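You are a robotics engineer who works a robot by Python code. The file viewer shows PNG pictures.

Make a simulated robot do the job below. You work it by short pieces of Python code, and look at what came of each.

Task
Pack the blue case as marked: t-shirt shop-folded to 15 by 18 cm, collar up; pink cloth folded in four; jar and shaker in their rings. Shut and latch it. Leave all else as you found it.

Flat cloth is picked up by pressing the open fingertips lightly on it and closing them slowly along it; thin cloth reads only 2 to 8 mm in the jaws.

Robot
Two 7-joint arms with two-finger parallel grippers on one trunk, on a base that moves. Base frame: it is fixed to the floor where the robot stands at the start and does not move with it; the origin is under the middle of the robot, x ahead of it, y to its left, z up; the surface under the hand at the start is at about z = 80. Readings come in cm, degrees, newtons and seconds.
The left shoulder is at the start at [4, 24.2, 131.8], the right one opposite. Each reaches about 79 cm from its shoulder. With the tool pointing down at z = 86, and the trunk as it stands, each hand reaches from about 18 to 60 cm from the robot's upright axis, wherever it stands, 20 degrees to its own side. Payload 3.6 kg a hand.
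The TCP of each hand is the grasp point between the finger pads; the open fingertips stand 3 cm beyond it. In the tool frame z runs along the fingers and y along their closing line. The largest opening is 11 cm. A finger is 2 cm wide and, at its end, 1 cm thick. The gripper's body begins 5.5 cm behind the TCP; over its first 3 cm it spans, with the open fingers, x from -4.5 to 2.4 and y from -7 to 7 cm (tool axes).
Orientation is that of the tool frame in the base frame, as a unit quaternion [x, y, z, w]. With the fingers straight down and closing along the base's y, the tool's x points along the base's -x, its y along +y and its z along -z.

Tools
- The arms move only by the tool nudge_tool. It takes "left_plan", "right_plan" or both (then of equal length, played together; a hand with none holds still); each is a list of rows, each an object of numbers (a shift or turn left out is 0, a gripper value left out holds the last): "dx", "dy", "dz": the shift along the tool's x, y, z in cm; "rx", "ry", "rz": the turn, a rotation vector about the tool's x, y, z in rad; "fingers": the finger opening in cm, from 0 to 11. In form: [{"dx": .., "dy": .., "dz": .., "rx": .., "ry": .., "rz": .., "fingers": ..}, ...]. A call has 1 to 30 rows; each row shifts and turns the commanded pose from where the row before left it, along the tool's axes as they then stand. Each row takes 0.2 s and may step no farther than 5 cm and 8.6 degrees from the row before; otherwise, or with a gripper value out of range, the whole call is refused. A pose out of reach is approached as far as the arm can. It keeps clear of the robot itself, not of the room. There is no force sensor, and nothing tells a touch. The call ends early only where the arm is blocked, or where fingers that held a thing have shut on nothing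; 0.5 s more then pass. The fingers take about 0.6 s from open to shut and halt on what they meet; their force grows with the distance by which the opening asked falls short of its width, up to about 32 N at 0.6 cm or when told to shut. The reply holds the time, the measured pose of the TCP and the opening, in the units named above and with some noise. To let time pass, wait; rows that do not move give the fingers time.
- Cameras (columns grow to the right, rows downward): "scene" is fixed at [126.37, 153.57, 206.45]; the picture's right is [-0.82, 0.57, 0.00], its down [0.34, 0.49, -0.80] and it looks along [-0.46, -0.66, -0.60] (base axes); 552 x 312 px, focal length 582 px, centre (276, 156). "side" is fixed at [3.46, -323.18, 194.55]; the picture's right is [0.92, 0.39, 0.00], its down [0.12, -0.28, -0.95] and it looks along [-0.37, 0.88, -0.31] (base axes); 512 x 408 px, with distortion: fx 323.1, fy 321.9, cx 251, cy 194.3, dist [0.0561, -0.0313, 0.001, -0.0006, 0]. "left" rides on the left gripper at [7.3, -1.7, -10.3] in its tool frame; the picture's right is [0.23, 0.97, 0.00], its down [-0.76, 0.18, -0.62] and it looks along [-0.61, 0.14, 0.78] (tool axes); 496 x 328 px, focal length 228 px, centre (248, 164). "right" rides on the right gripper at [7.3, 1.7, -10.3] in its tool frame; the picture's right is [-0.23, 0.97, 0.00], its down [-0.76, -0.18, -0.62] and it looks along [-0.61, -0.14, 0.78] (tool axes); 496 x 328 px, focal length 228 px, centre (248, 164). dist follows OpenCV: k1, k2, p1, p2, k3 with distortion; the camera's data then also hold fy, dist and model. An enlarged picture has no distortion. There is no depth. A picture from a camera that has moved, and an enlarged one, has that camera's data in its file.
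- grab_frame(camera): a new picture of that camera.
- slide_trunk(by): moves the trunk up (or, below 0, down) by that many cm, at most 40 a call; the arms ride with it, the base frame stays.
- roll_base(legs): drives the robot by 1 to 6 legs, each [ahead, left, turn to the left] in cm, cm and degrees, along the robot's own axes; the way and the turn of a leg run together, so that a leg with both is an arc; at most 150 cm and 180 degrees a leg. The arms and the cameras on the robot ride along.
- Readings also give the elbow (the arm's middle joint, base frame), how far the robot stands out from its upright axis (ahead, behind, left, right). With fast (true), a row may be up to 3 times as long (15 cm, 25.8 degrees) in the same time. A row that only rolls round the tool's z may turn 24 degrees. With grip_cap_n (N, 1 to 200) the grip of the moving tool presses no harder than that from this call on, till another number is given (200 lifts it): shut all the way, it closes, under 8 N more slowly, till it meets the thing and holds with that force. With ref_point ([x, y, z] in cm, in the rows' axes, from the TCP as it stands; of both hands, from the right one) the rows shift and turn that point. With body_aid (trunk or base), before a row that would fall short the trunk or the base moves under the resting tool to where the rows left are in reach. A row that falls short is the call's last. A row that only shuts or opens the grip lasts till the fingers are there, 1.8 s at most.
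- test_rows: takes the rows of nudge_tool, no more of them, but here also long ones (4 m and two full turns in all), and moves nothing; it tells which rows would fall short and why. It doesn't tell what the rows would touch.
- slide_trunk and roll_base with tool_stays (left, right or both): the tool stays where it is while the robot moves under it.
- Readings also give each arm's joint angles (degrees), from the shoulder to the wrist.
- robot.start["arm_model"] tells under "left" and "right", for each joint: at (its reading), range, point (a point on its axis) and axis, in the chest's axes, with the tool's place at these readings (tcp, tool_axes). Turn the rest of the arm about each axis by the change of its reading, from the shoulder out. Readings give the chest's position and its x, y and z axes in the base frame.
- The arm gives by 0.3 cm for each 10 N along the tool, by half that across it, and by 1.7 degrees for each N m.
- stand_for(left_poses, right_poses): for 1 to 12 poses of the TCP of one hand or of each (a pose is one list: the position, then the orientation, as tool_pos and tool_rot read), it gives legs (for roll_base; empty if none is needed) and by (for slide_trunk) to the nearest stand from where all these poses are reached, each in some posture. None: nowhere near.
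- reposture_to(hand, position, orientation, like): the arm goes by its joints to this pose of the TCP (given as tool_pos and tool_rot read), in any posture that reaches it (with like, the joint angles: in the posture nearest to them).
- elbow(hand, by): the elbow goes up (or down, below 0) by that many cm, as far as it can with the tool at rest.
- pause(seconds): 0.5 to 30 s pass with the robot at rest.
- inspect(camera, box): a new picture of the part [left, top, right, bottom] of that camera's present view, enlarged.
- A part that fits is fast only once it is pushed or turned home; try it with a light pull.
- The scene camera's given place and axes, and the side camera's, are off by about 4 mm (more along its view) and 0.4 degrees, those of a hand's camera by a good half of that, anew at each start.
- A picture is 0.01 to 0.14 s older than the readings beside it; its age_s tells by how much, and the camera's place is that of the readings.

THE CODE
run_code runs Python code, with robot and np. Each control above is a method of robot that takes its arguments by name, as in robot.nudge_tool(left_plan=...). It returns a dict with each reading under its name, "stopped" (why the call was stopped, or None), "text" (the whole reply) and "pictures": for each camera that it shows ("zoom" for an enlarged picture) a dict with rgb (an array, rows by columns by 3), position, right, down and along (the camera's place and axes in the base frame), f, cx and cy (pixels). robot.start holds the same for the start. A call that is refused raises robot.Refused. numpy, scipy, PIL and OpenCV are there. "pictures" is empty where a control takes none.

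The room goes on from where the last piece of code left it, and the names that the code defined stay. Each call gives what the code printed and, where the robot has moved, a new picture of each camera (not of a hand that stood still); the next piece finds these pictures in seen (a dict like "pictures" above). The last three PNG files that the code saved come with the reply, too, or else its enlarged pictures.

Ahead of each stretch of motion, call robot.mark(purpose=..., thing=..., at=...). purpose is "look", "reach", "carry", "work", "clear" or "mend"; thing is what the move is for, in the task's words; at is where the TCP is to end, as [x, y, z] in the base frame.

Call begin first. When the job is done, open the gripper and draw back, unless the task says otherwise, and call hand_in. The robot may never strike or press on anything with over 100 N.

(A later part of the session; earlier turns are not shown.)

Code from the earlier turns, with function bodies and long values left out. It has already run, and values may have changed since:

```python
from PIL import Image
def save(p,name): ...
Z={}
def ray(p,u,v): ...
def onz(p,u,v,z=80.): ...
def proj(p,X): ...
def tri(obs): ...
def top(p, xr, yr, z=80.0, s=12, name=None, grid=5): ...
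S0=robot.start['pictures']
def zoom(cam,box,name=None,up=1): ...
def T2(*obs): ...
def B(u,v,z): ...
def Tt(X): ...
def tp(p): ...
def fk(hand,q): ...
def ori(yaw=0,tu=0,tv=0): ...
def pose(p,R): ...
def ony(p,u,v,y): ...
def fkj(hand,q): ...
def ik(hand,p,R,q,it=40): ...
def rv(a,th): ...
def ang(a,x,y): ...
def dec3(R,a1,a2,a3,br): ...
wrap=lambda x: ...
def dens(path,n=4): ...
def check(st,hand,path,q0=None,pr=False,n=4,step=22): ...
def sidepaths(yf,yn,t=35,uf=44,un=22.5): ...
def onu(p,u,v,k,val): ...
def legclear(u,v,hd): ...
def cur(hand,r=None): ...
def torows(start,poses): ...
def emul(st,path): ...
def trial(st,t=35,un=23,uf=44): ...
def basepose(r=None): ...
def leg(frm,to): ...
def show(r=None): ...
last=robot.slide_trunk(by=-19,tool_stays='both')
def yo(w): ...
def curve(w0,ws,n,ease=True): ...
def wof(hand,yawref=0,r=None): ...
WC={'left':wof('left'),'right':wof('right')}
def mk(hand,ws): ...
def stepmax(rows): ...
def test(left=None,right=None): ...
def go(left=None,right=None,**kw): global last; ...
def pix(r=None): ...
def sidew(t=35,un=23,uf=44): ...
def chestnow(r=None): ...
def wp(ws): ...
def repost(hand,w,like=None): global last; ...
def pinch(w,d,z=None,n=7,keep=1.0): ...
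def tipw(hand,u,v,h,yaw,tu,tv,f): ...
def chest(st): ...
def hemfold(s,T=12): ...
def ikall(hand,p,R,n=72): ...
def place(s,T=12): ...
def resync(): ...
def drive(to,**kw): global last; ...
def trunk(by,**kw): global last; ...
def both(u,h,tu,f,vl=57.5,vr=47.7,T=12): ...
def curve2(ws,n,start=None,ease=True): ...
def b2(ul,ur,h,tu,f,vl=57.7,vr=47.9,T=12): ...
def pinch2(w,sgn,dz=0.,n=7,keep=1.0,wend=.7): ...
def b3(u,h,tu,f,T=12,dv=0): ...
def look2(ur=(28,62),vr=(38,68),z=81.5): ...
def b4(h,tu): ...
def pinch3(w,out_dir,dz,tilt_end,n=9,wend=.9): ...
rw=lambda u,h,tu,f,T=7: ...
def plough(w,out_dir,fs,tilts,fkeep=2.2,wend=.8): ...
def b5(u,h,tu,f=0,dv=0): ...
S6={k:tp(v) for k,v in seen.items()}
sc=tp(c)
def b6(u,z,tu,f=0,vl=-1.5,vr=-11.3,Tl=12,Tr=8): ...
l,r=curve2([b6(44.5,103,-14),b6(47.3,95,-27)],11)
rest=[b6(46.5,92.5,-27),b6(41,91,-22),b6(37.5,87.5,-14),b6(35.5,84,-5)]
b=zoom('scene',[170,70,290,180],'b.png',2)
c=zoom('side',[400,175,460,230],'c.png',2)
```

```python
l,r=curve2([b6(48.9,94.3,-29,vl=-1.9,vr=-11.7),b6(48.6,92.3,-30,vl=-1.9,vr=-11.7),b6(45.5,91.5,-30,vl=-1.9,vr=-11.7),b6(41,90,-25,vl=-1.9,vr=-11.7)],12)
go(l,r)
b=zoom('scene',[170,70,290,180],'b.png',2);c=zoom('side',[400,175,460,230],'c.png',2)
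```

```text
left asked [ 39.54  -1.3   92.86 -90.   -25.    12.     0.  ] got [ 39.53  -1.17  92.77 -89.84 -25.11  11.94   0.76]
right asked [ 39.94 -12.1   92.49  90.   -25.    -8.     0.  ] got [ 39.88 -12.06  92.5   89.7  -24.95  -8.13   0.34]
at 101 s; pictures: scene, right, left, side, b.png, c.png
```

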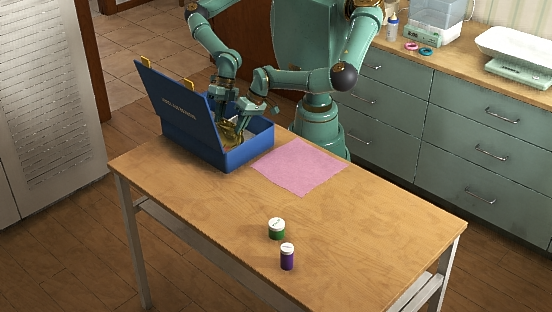

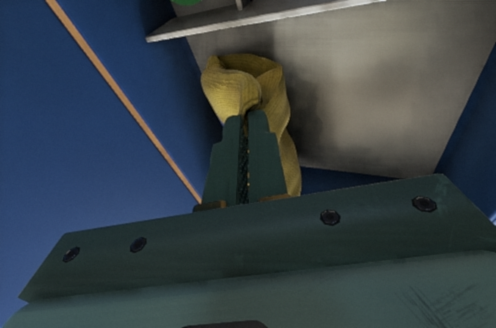

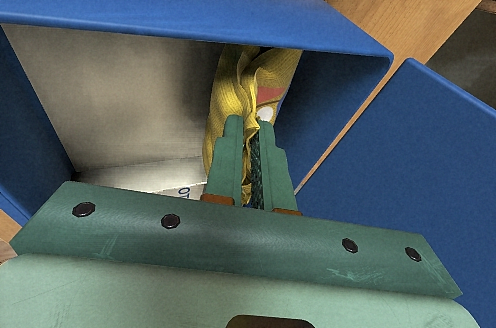

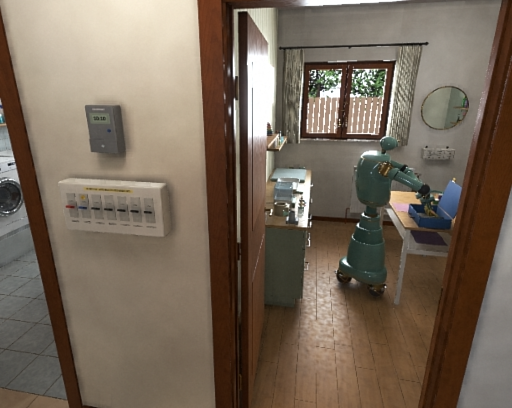

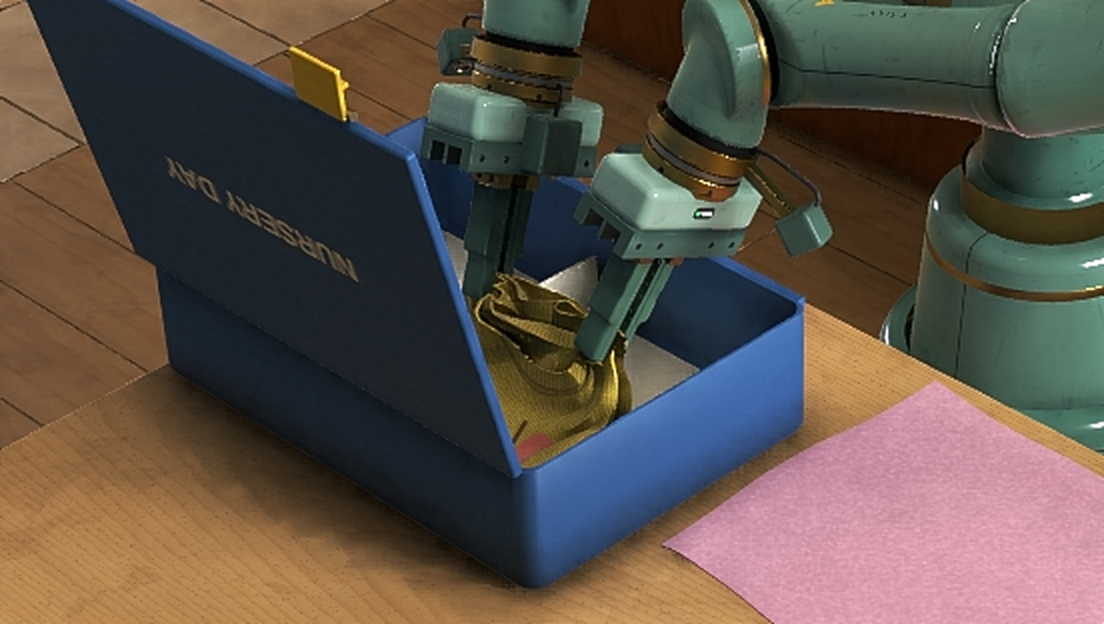

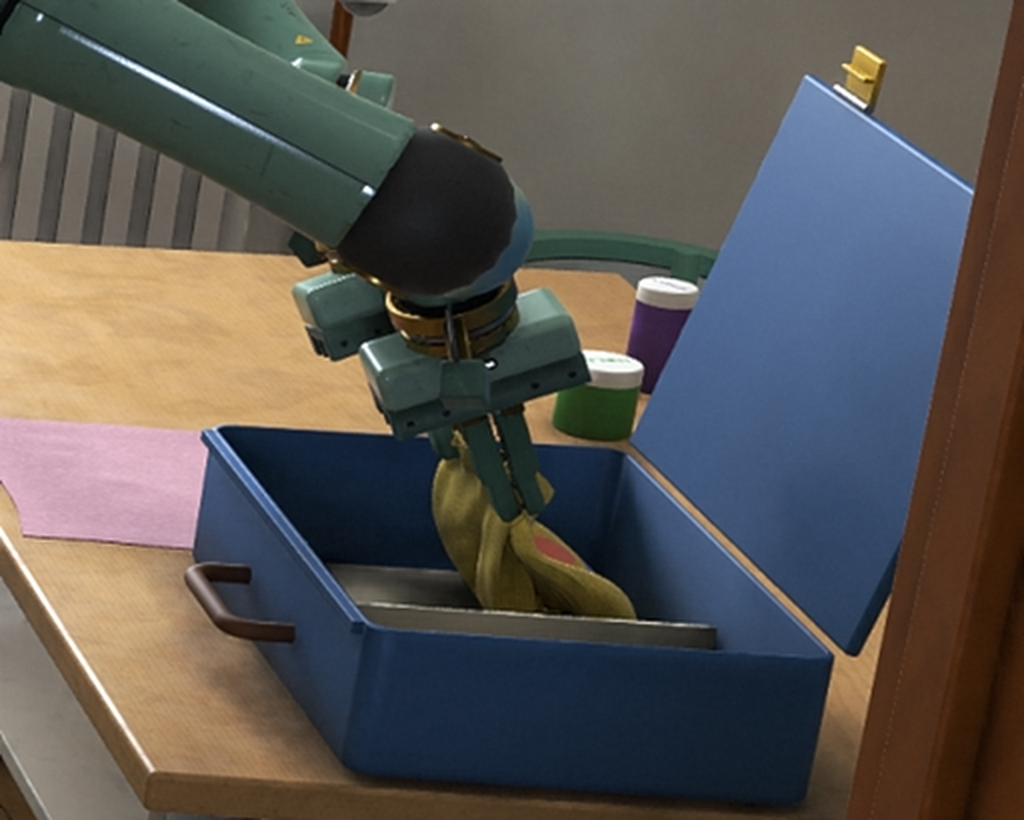

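```python
def b7(u,z,tu,f=0,Tl=10,Tr=8): return b6(u,z,tu,f,-1.9,-11.7,Tl,Tr)
l,r=curve2([b7(37.7,87.7,-16),b7(35.8,85,-8),b7(35.3,83.4,-3)],9)
go(l,r)
seen2={h:robot.grab_frame(camera=h)['pictures'][h] for h in('left','right')};look2((24,56),(-20,8),83)
b=zoom('scene',[190,90,290,170],'b.png',2);c=zoom('side',[405,190,455,230],'c.png',2)
```

```text
left asked [ 34.94  -1.38  86.55 -90.    -3.    10.     0.  ] got [ 34.96  -1.27  86.57 -89.98  -2.8   10.     0.76]
right asked [ 35.34 -12.12  86.17  90.    -3.    -8.     0.  ] got [ 35.33 -11.93  86.23  89.84  -2.8   -8.02   0.34]
at 103 s; pictures: scene, right, left, side, a.png, b.png, c.png
```

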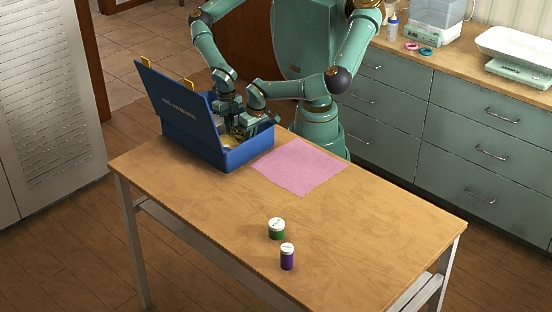

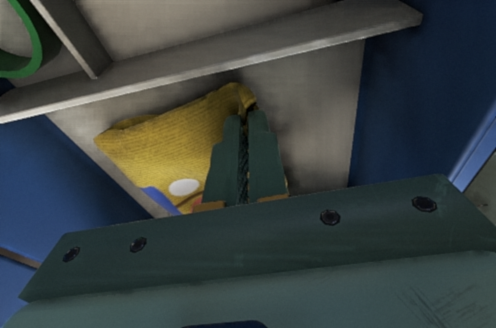

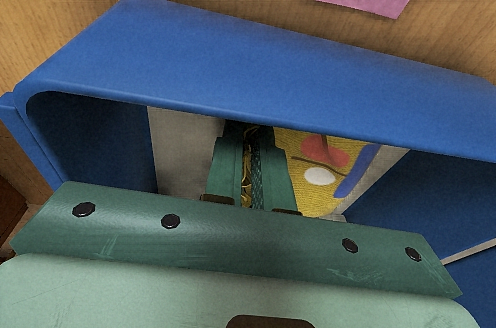

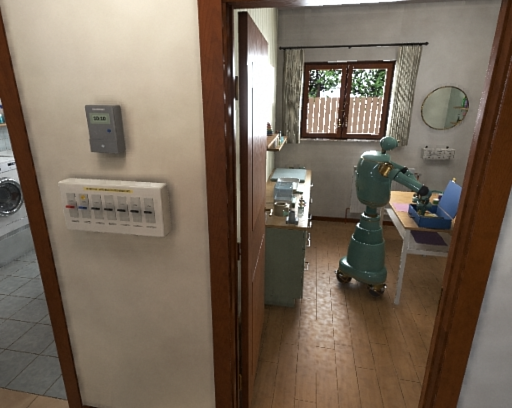

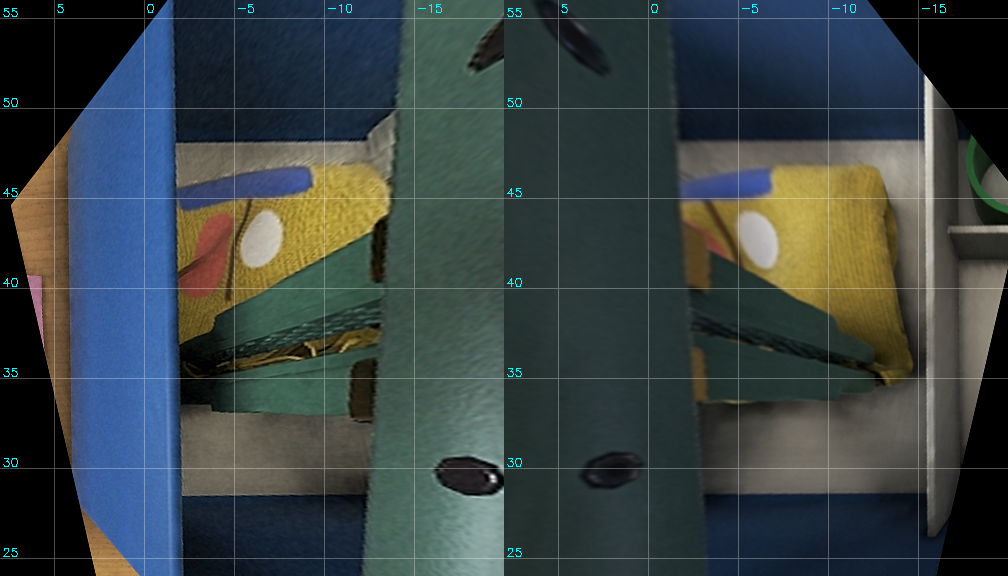

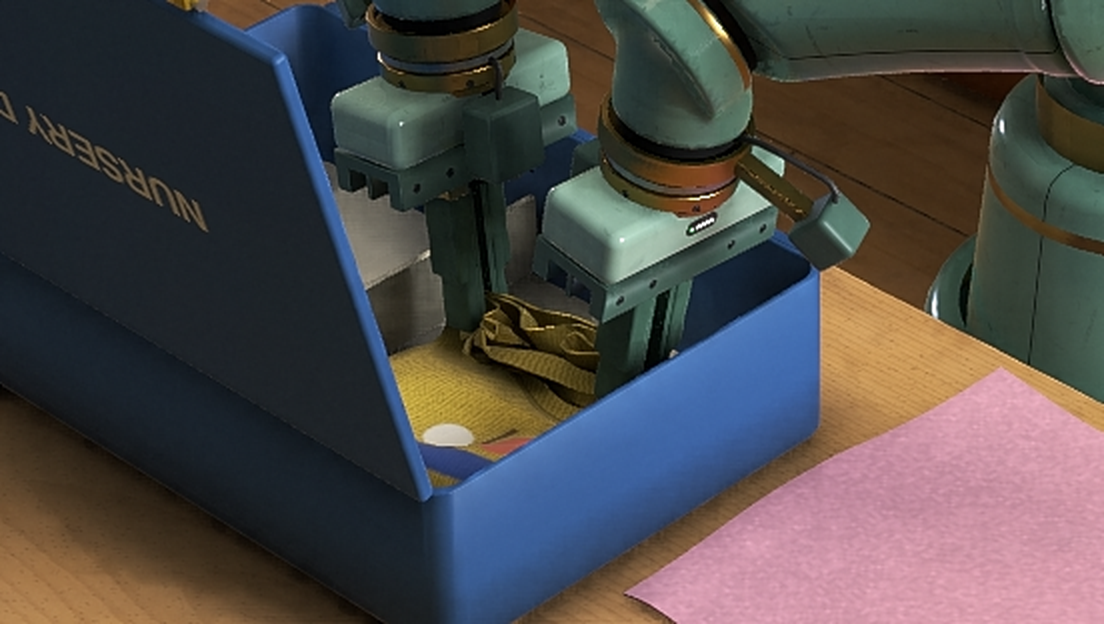

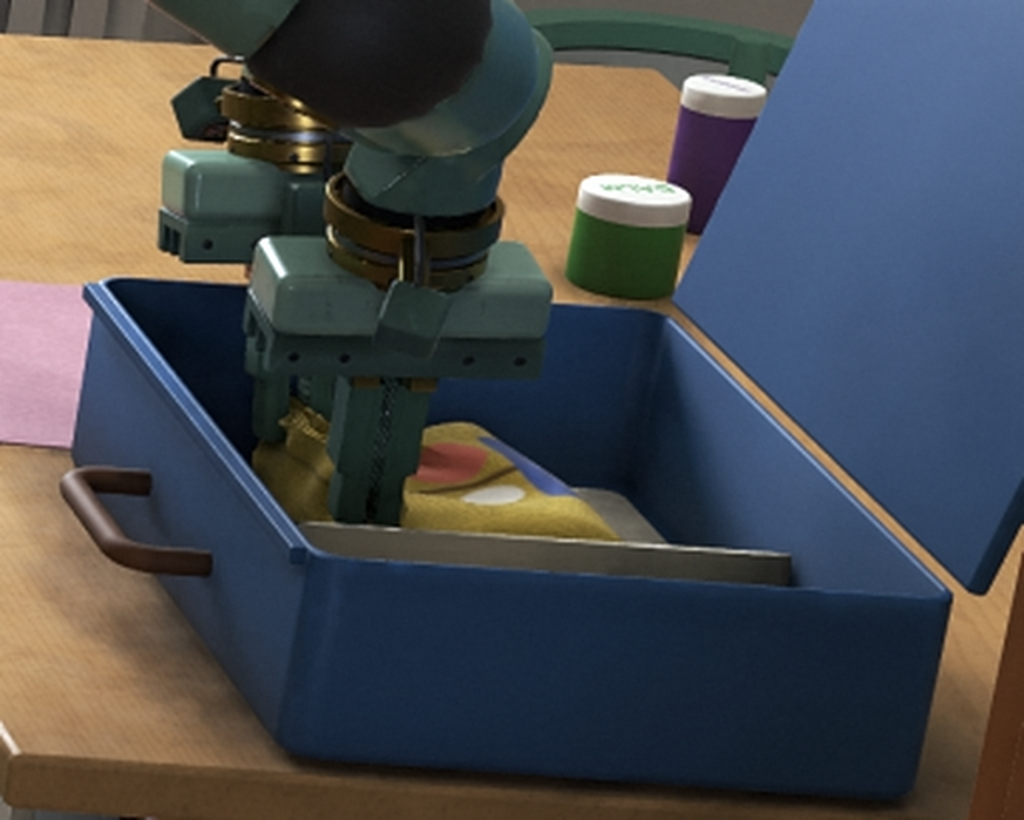

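```python
robot.mark(purpose='clear',thing='t-shirt',at=list(B(36,-6.6,99)))
seq=[b7(34.9,83.4,-2,1.6),b7(34.3,83.4,-1,2.9),b7(33.7,83.4,0,4.1),b7(33.2,83.4,0,5.1),b7(33.2,83.3,0,5.1),
     b7(32.9,83.2,0,4.5),b7(32.55,83.05,0,3.8),b7(32.2,82.9,0,3.1),b7(31.85,82.75,0,2.4),b7(31.5,82.65,0,1.7),b7(31.4,82.65,0,1.5),b7(31.4,83.4,0,1.5),b7(31.6,85,0,1.8)]
l,r=curve2([b7(32.5,90,0,2.5),b6(35,96,0,3,0,-13,10,8)],6,seq[-1])
L=[w[0] for w in seq]+l;R_=[w[1] for w in seq]+r
test(L,R_);go(L,R_)
seen2={h:robot.grab_frame(camera=h)['pictures'][h] for h in('left','right')};look2((24,56),(-20,8),82.5)
b=zoom('scene',[190,90,290,170],'b.png',2);c=zoom('side',[405,190,455,230],'c.png',2)
```

```text
[array([2.2, 1. ]), array([2.2, 1. ])] every row is in reach
left asked [ 34.8    0.52  99.15 -90.     0.    10.     3.  ] got [ 34.79   0.76  99.13 -89.82  -0.01  10.36   3.04]
right asked [ 35.2  -13.42  98.77  90.     0.    -8.     3.  ] got [ 35.19 -13.31  98.75  90.     0.15  -8.01   2.9 ]
at 108 s; pictures: scene, right, left, side, a.png, b.png, c.png
```

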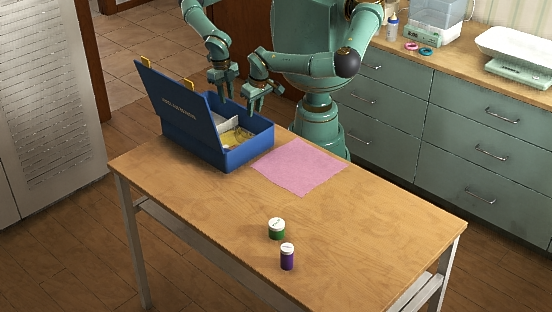

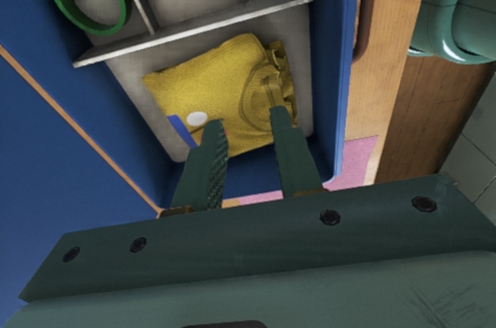

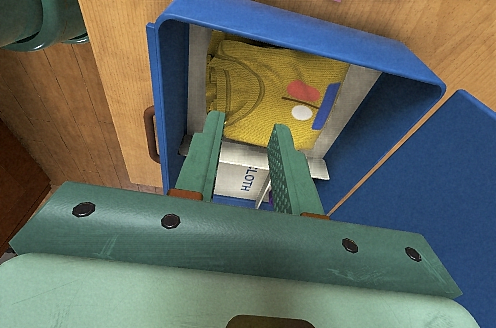

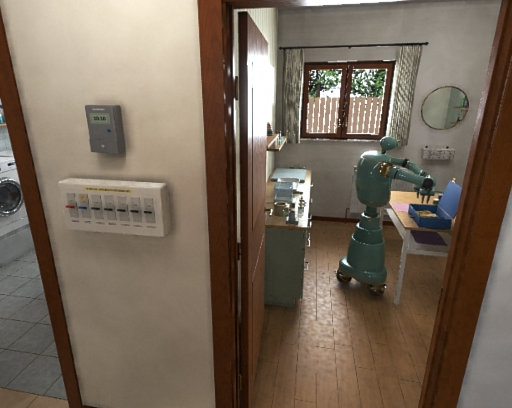

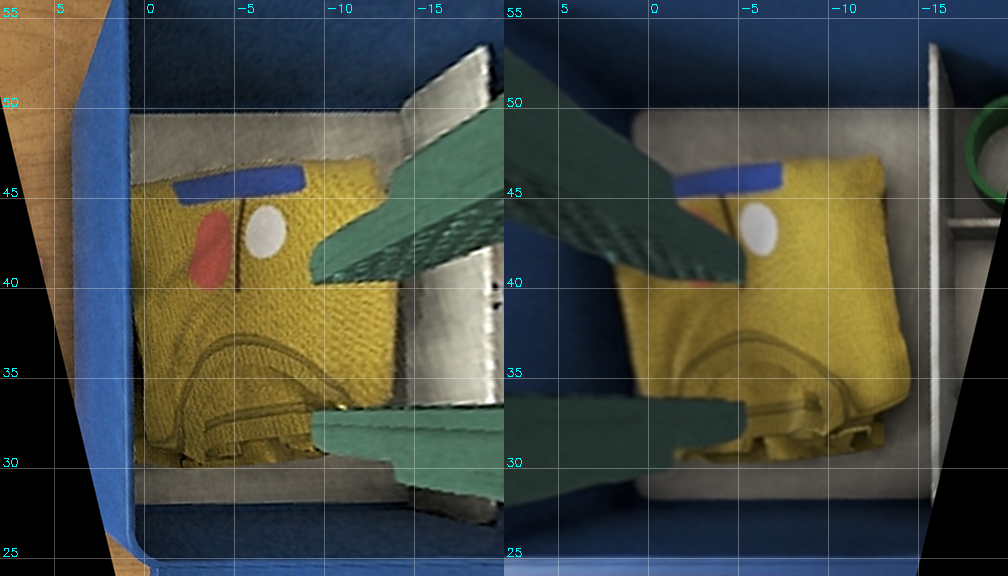

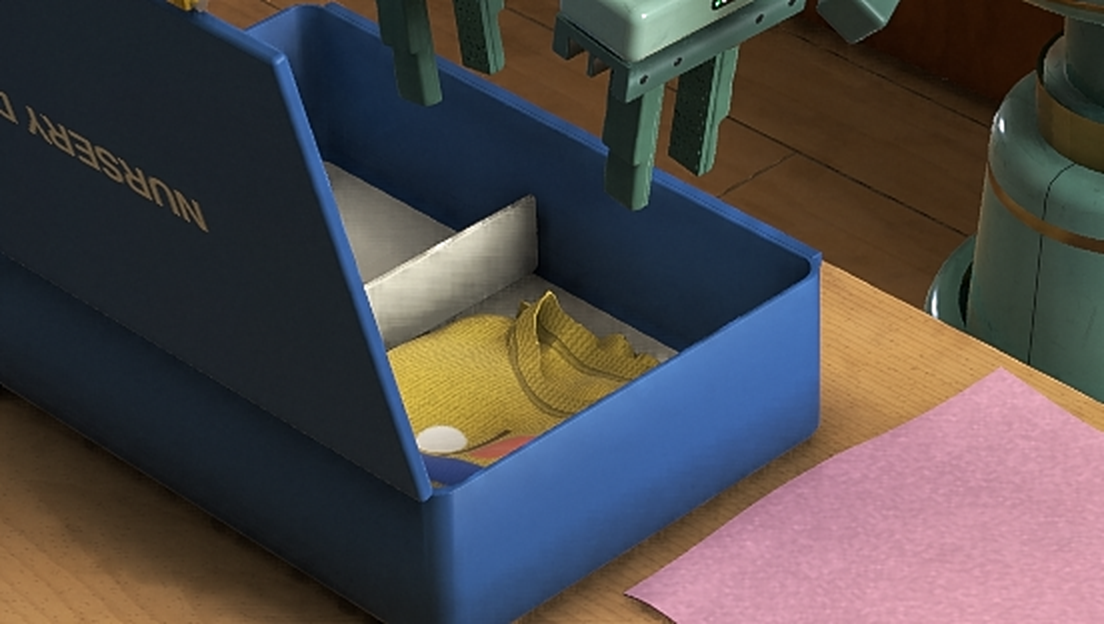

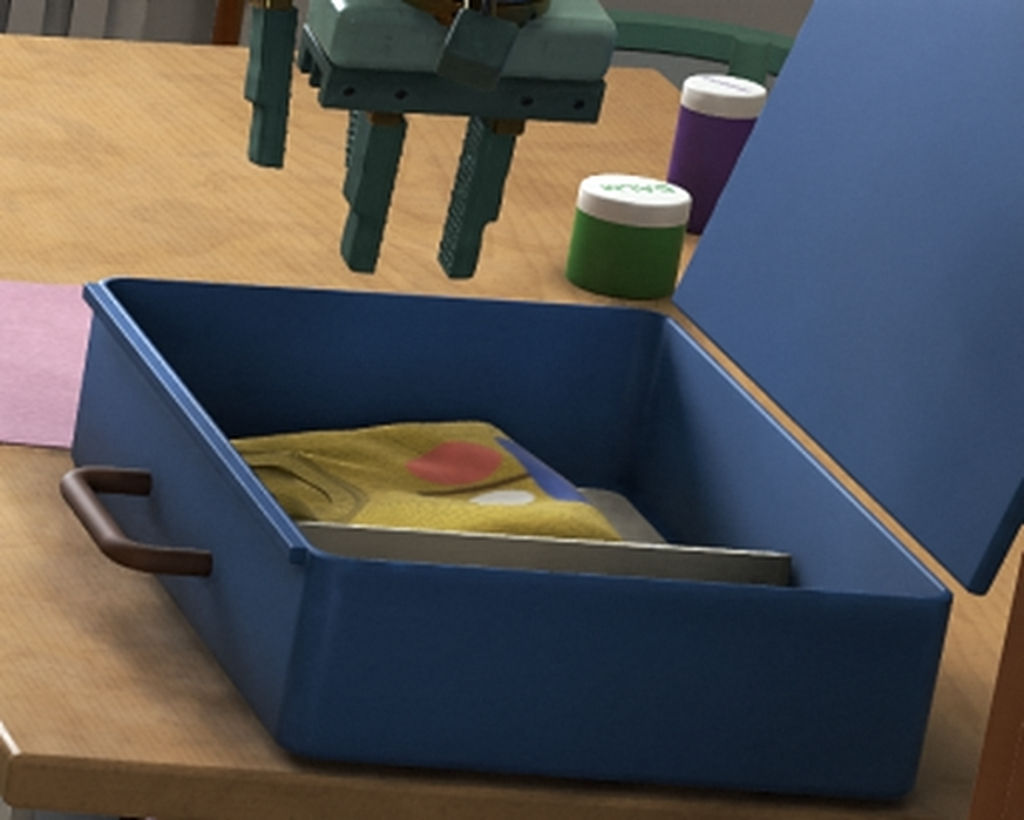

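```python
zl=zoom('left',[170,10,400,170],'a.png',2);zr=zoom('right',[110,15,340,175],'b.png',2)
S7={k:tp(v) for k,v in seen.items()}
Image.fromarray(np.concatenate([top(tp(p),(26,52),(-18,5),82.5,24) for p in(zl,zr)],1)).save('c.png')
```

```text
at 108 s; pictures: a.png, b.png, c.png
```

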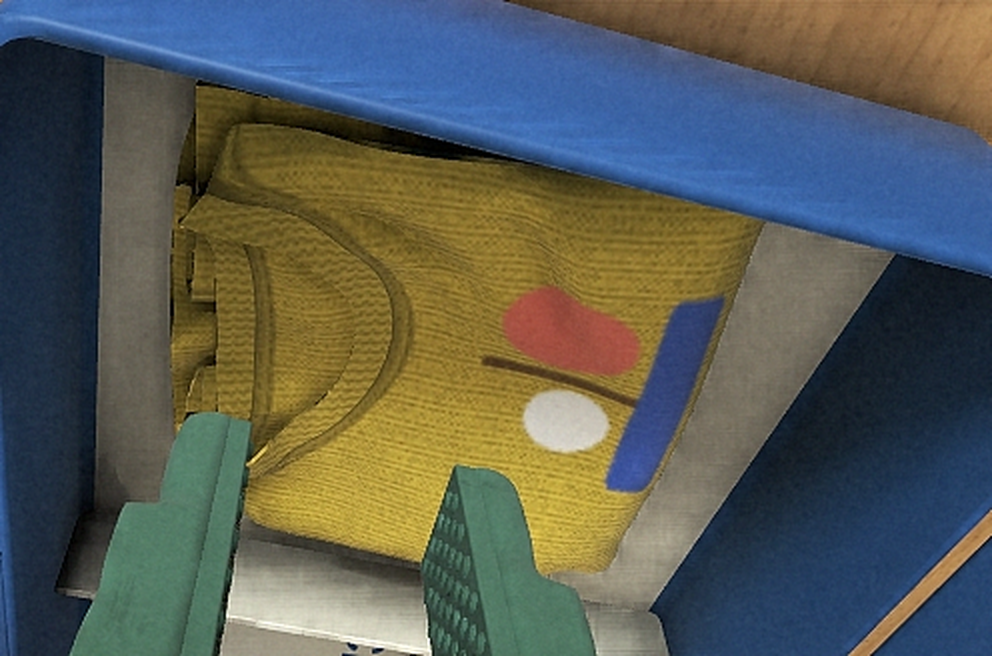

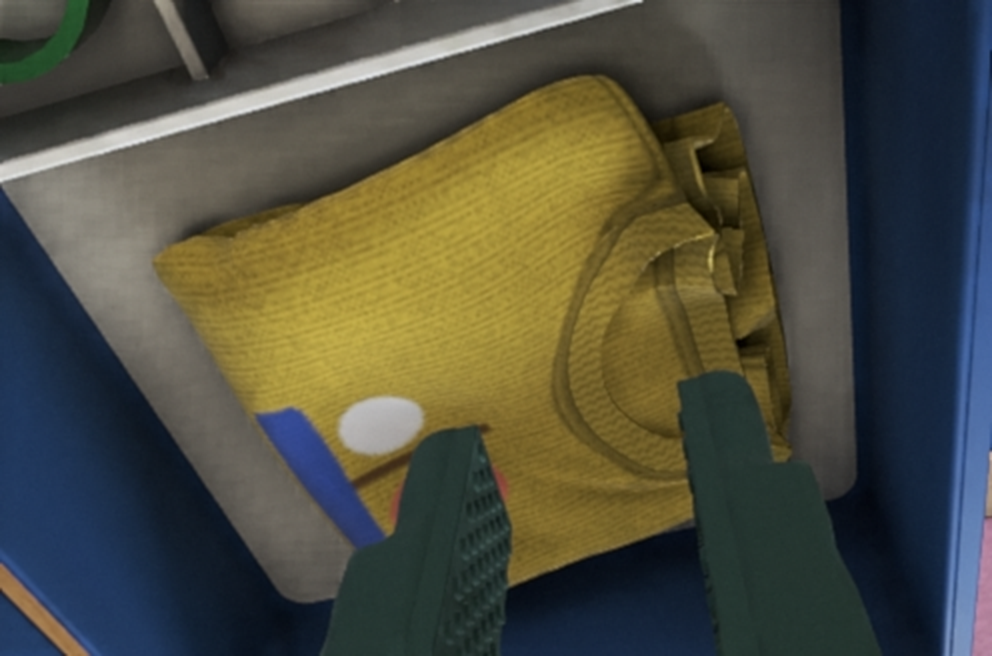

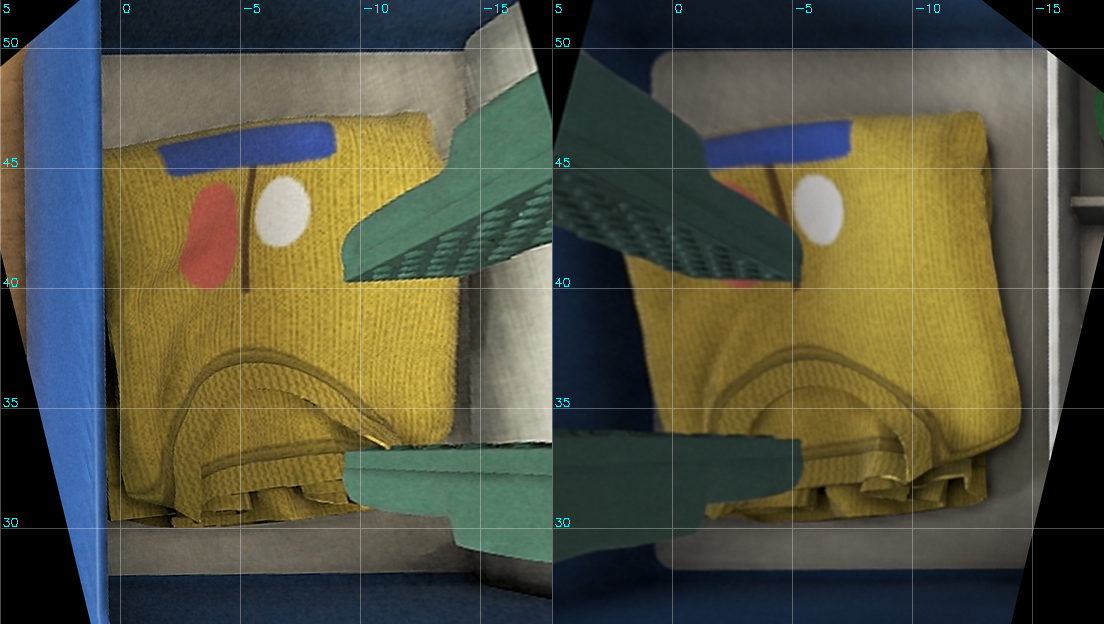

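```python
show();print({h:np.array(w) for h,w in WC.items()})
Z['cloth2']=zoom('scene',[240,130,360,200]);top(tp(Z['cloth2']),(13,48),(0,35),80.4,20,'a.png')
robot.mark(purpose='reach',thing='pink cloth',at=list(B(35,18,91)))
drive((-7.5,19,0))
if last['stopped'] is None: trunk(-8)
show()
seen2={h:robot.grab_frame(camera=h)['pictures'][h] for h in('left','right')}
Image.fromarray(np.concatenate([top(tp(seen2[h]),(13,48),(0,35),z,16) for h,z in(('left',80.1),('right',79.9))],1)).save('b.png')
```

```text
left [34.79  0.76 99.13] z [ 0.   -0.18 -0.98] x [-0.    0.98 -0.18] w 3.04 [83.7, 29.1, -97.1, 103.6, 104.8, -83.5, 9.7]
right [ 35.19 -13.31  98.75] z [-0.    0.14 -0.99] x [-0.   -0.99 -0.14] w 2.9 [81.8, 28.9, -95.0, 102.2, 105.1, -88.2, 9.9]
base [-7.38 -5.71 -0.2 ] chest z 128.9 t 107.6 stopped None
{'left': array([ 34.8 ,   0.52,  99.15, -90.  ,   0.  ,  10.  ,   3.  ]), 'right': array([ 35.2 , -13.42,  98.77,  90.  ,   0.  ,  -8.  ,   3.  ])}
base [-7.4 19.2  0. ] None
chest [-6.94, 18.0, 120.86] None
left [34.6  25.65 91.25] z [ 0.   -0.17 -0.98] x [-0.    0.98 -0.17] w 3.04 [85.6, 30.4, -95.8, 108.5, 103.3, -85.8, 14.3]
right [35.08 11.56 90.9 ] z [ 0.    0.14 -0.99] x [ 0.   -0.99 -0.14] w 2.9 [84.9, 30.2, -95.2, 107.2, 103.9, -88.7, 13.9]
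base [-7.41 19.16  0.  ] chest z 120.86 t 111.4 stopped None
at 111 s; pictures: scene, right, left, side, a.png, b.png
```

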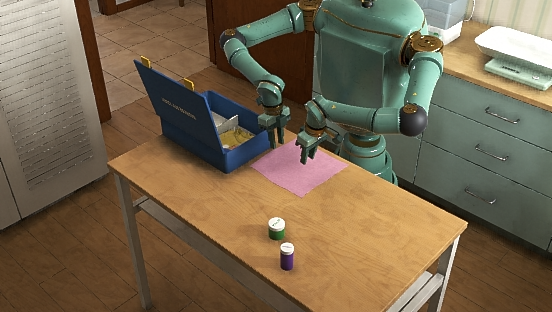

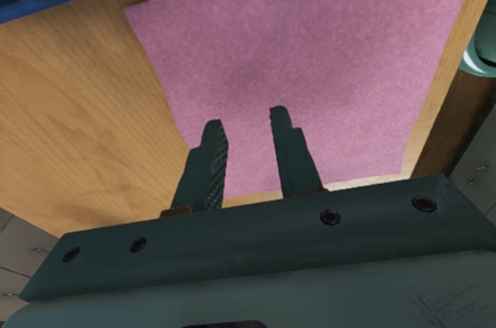

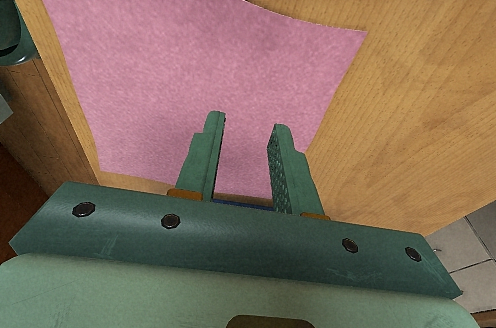

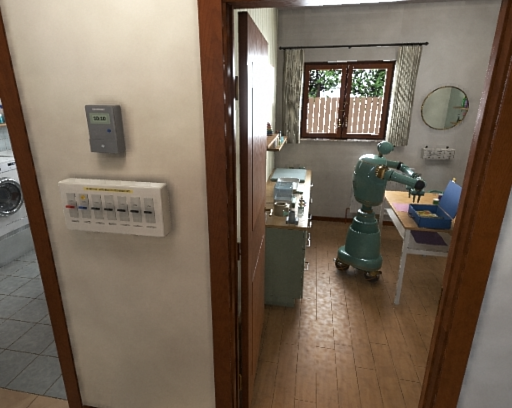

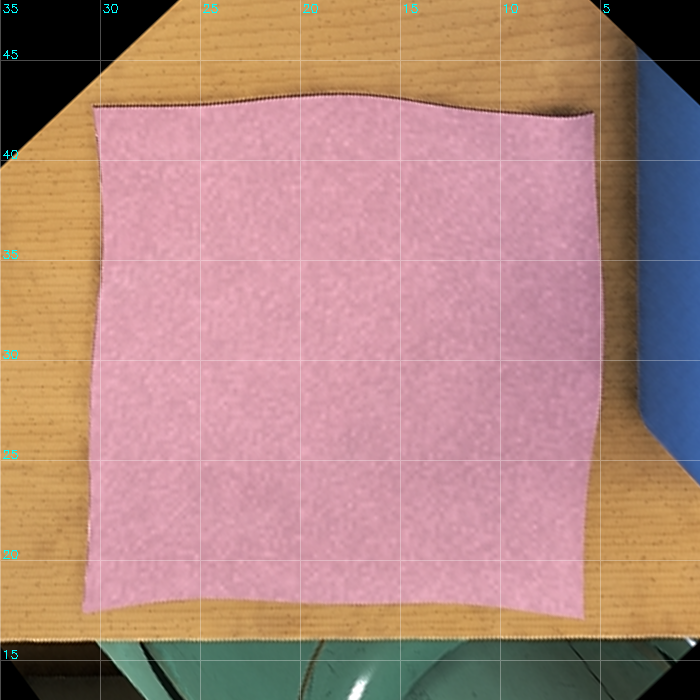

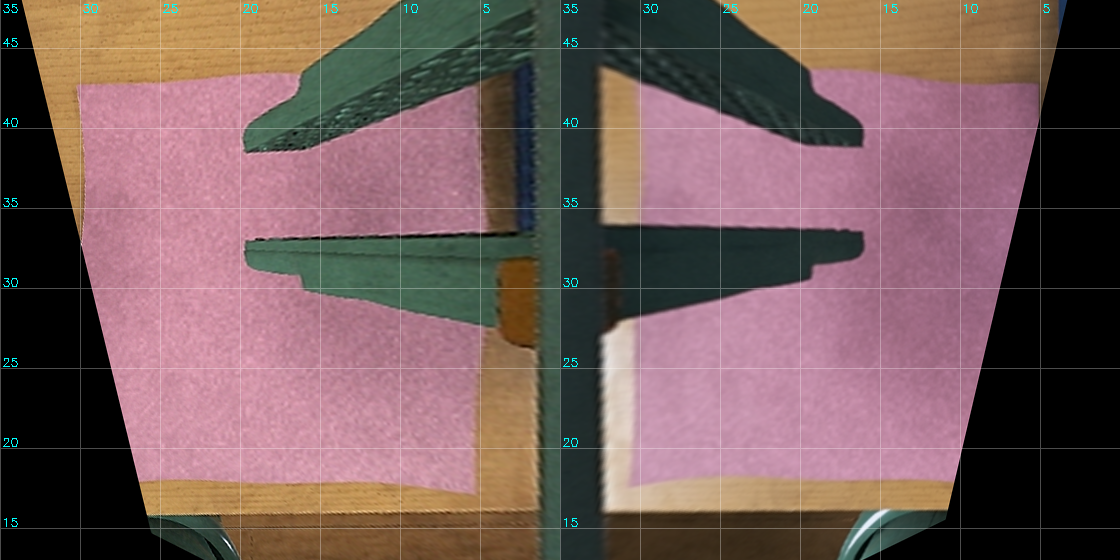

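```python
def pk(u,h,tu,f,dv=0): return tipw('left',u+.03,26.7+dv,h,-90,tu,0,f),tipw('right',u,9.3+dv,h,90,tu,0,f)
robot.mark(purpose='reach',thing='pink cloth',at=list(B(30.3,18,82.8)))
l,r=curve2([pk(30.8,3.5,0,4),pk(30.3,.9,0,4)],6)
for h in(.35,-.05):
    x=pk(30.3,h,0,4);l.append(x[0]);r.append(x[1])
fold=[pk(29,6,0,0,.5),pk(24,12.5,0,0,4),pk(28,11,8,0,5),pk(33,6.5,22,0,5),pk(36,1.3,32,0,5),pk(40,3,30,3,5)]
test(l+[w[0] for w in fold],r+[w[1] for w in fold])
go(l,r)
```

```text
[array([ 8.9, 14. ]), array([ 8.9, 14. ])] every row is in reach
left asked [ 30.33  26.7   82.85 -90.     0.     0.     4.  ] got [ 30.36  26.63  82.97 -90.35   0.16  -0.02   3.93]
right asked [30.3  9.3 82.7 90.   0.   0.   4. ] got [30.28  9.28 82.86 90.13 -0.09 -0.07  3.89]
at 113 s; pictures: scene, right, left, side
```

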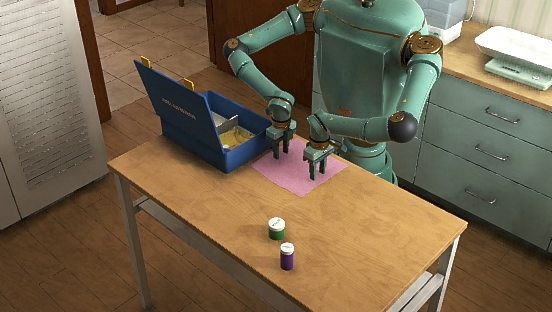

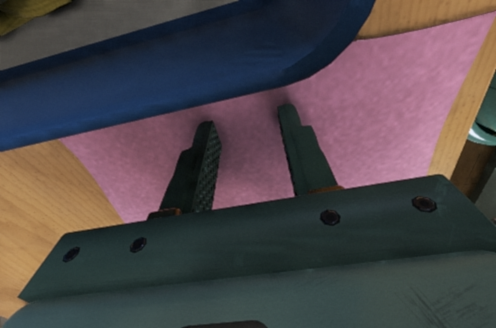

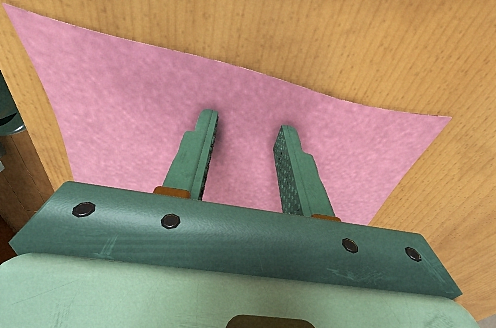

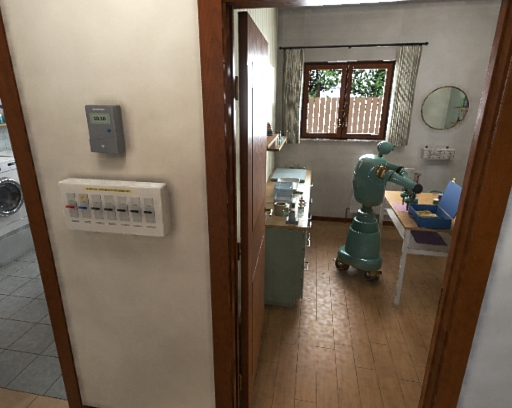

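```python
go(pinch(WC['left'],(0,0),82.86),pinch(WC['right'],(0,0),82.75))
a=zoom('scene',[240,130,360,200],'a.png',2)
seen2={h:robot.grab_frame(camera=h)['pictures'][h] for h in('left','right')}
Image.fromarray(np.concatenate([top(tp(seen2[h]),(13,48),(0,35),z,16) for h,z in(('left',80.1),('right',79.9))],1)).save('b.png')
```

```text
left asked [ 30.33  26.7   82.86 -90.     0.     0.     0.  ] got [ 30.37  26.61  82.97 -90.19  -0.07   0.09   0.22]
right asked [30.3   9.3  82.75 90.    0.    0.    0.  ] got [30.26  9.33 82.86 89.97 -0.03 -0.32  0.22]
at 121 s; pictures: scene, right, left, side, a.png, b.png
```

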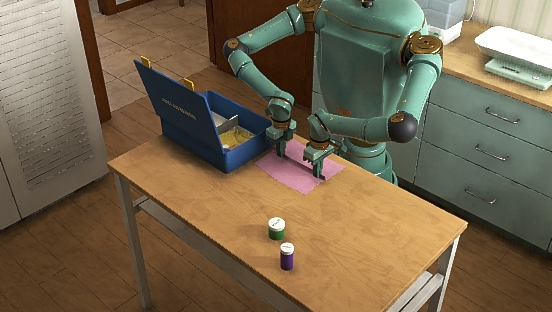

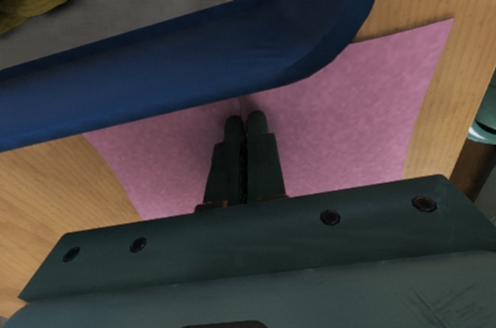

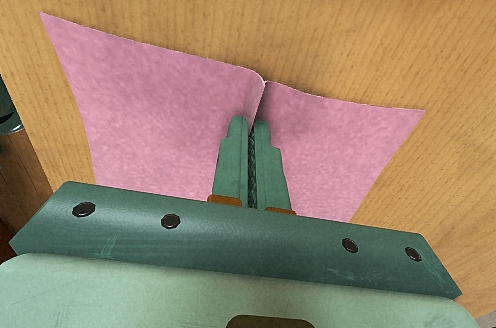

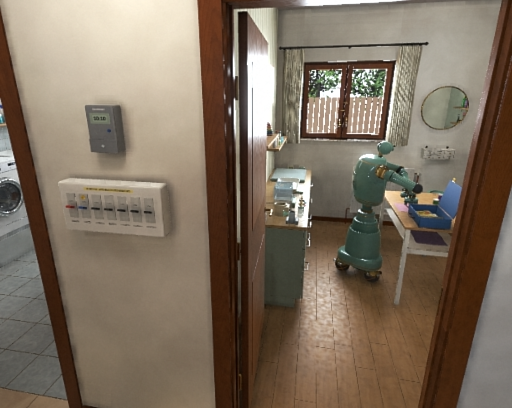

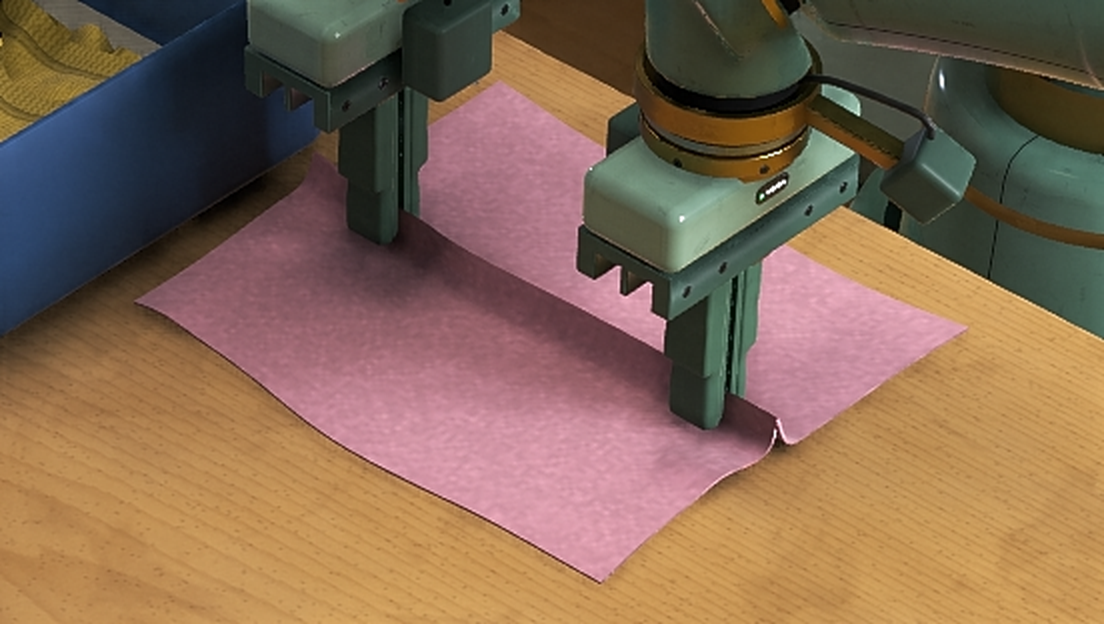

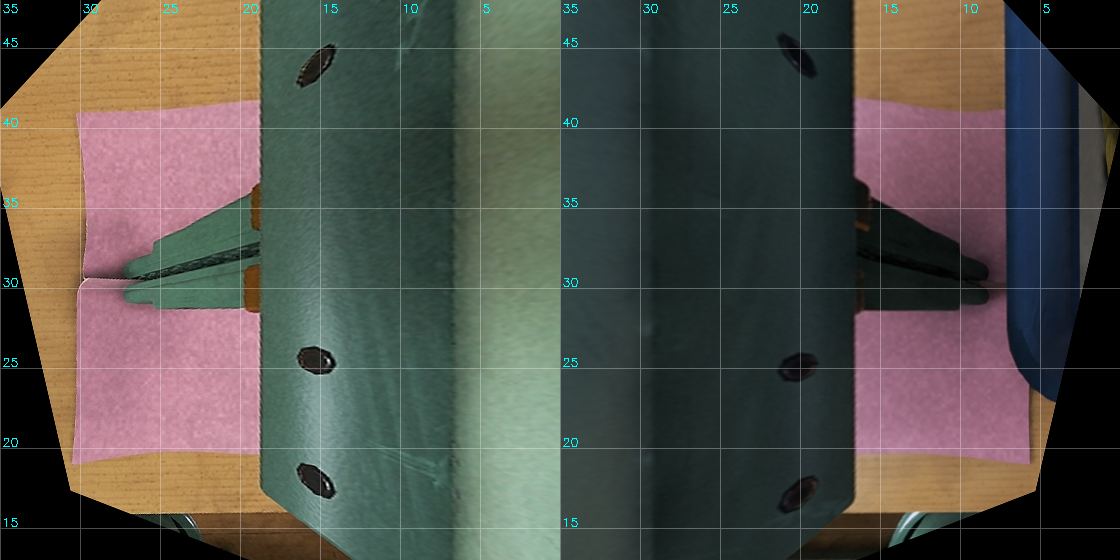

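```python
robot.mark(purpose='work',thing='pink cloth',at=list(B(25,23,95)))
l,r=curve2([pk(29.5,6,0,0,1),pk(27,11,0,0,3.5),pk(24.5,12.2,0,0,5)],11)
go(l,r)
a=zoom('scene',[240,110,370,205],'a.png',2);c=zoom('side',[385,178,435,218],'c.png',2)
```

```text
left asked [ 24.53  31.7   95.1  -90.     0.     0.     0.  ] got [ 24.59  31.68  94.98 -90.19  -0.07   0.09   0.22]
right asked [24.5  14.3  94.95 90.    0.    0.    0.  ] got [24.6  14.34 94.79 89.97  0.19  0.31  0.22]
at 125 s; pictures: scene, right, left, side, a.png, c.png
```

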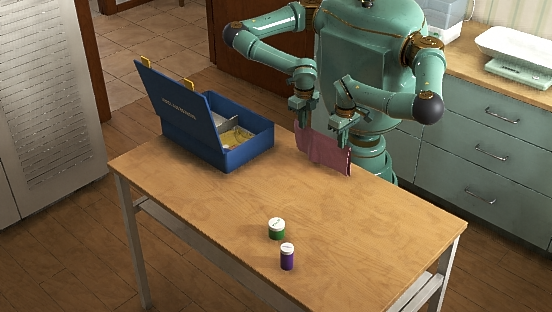

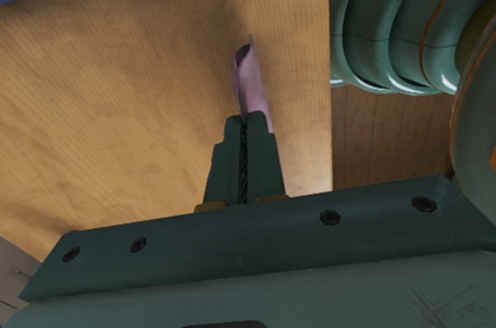

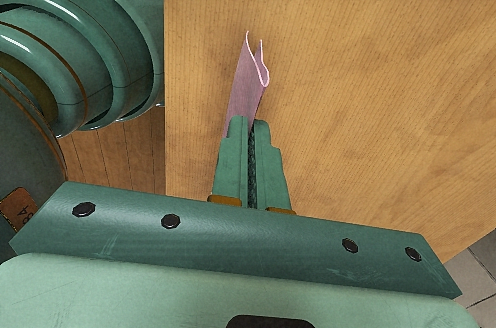

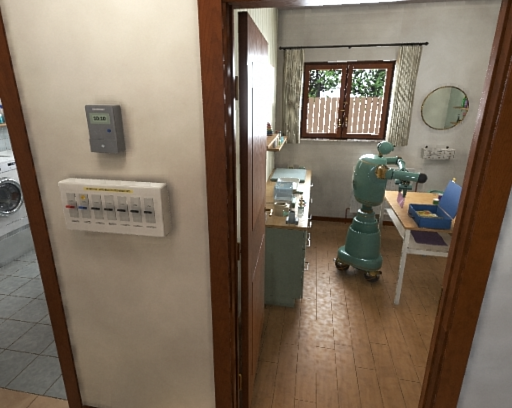

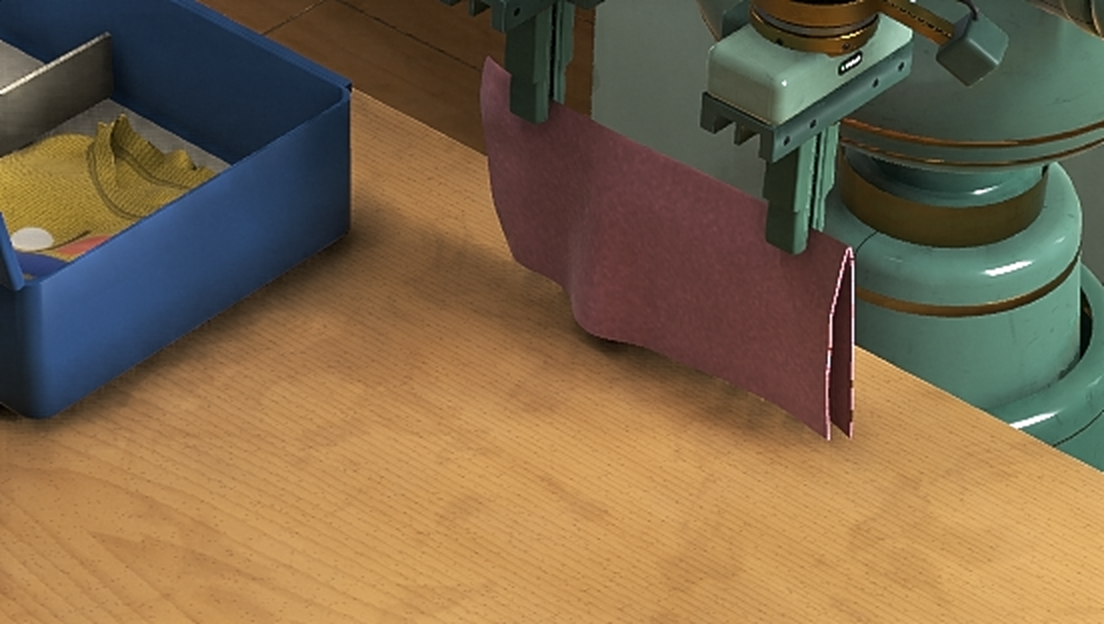

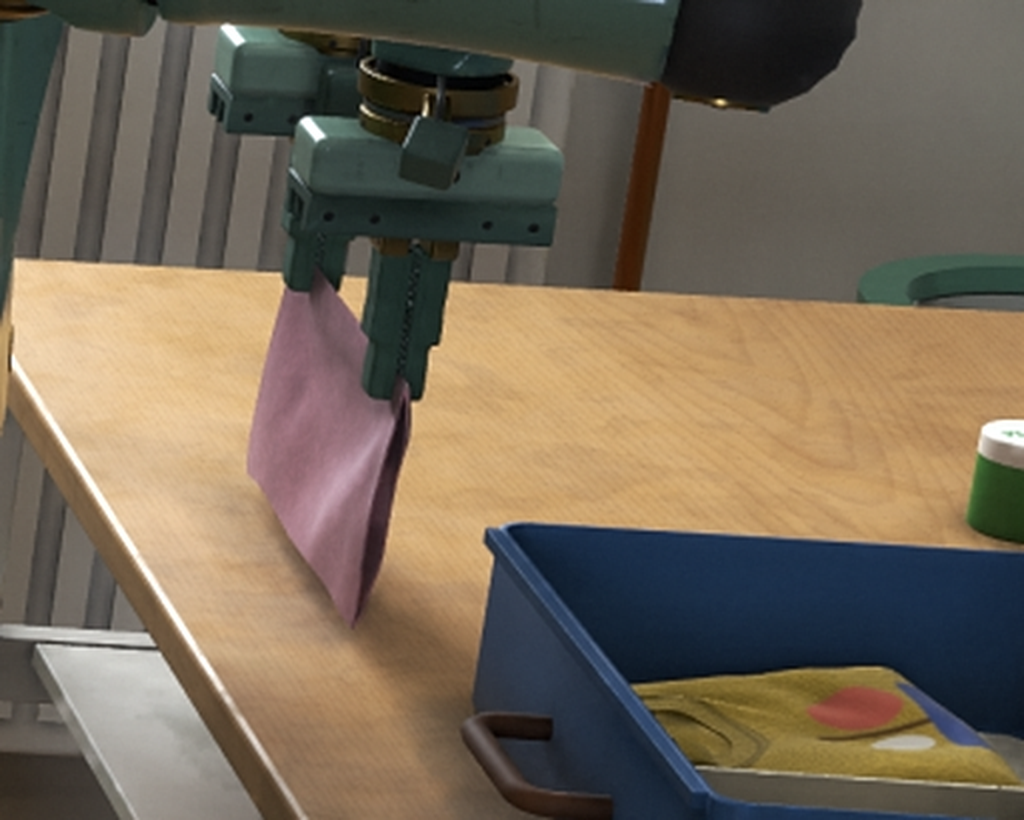

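```python
robot.mark(purpose='work',thing='pink cloth',at=list(B(39,23,84)))
l,r=curve2([pk(27,10.5,3,0,5),pk(30.5,8.7,10,0,5),pk(35,5.3,22,0,5),pk(37.6,1.4,31,0,5)],14)
x=[pk(37.8,1.45,31,1.3,5),pk(38.2,1.55,31,2.3,5),pk(39.3,1.8,30,2.3,5),pk(40.6,2.6,25,2.3,5)]
l+=[w[0] for w in x];r+=[w[1] for w in x]
l2=curve(l[-1],[[43,35,90,-70,10,0,3.5],[40,46,96,0,0,0,7]],14)
r2=curve(r[-1],[[41,15,88.5,68,10,0,3],[34,22.5,90,0,0,0,4]],14)
test(l+l2[1::2],r+r2[1::2]);print(stepmax(mk('left',l+l2)),stepmax(mk('right',r+r2)))
```

```text
[array([ 3. , 15.4]), array([ 2.6, 15.4])] every row is in reach
(np.float64(1.5929369612448574), np.float64(7.7739466413903875)) (np.float64(1.5929369612448574), np.float64(7.748686156986778))
at 125 s; pictures: scene, side
```

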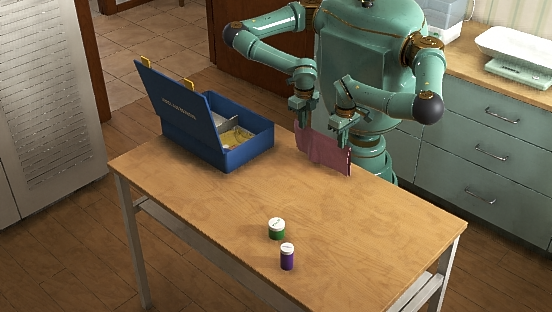

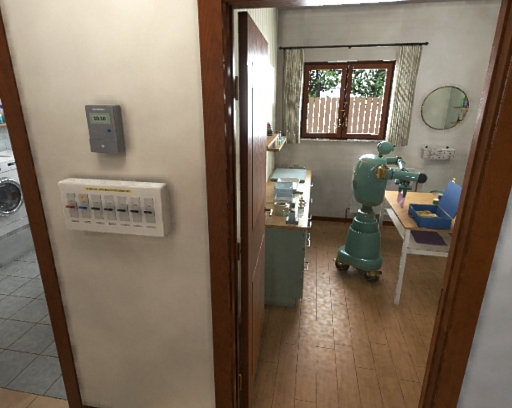

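```python
go(l,r)
robot.mark(purpose='reach',thing='pink cloth',at=list(B(34,22.5,90)))
go(l2,r2)
a=zoom('scene',[250,135,370,215],'a.png',2)
Image.fromarray(np.concatenate([top(tp(p),(20,48),(5,40),z,16) for p,z in((a,80.5),(seen_r:=robot.grab_frame(camera='right')['pictures']['right'],80.0))],1)).save('b.png')
```

```text
Traceback (most recent call last):
  File "code63", line 5
SyntaxError: assignment expression cannot be used in a comprehension iterable expression
at 125 s; pictures: none, as the robot has not moved
```

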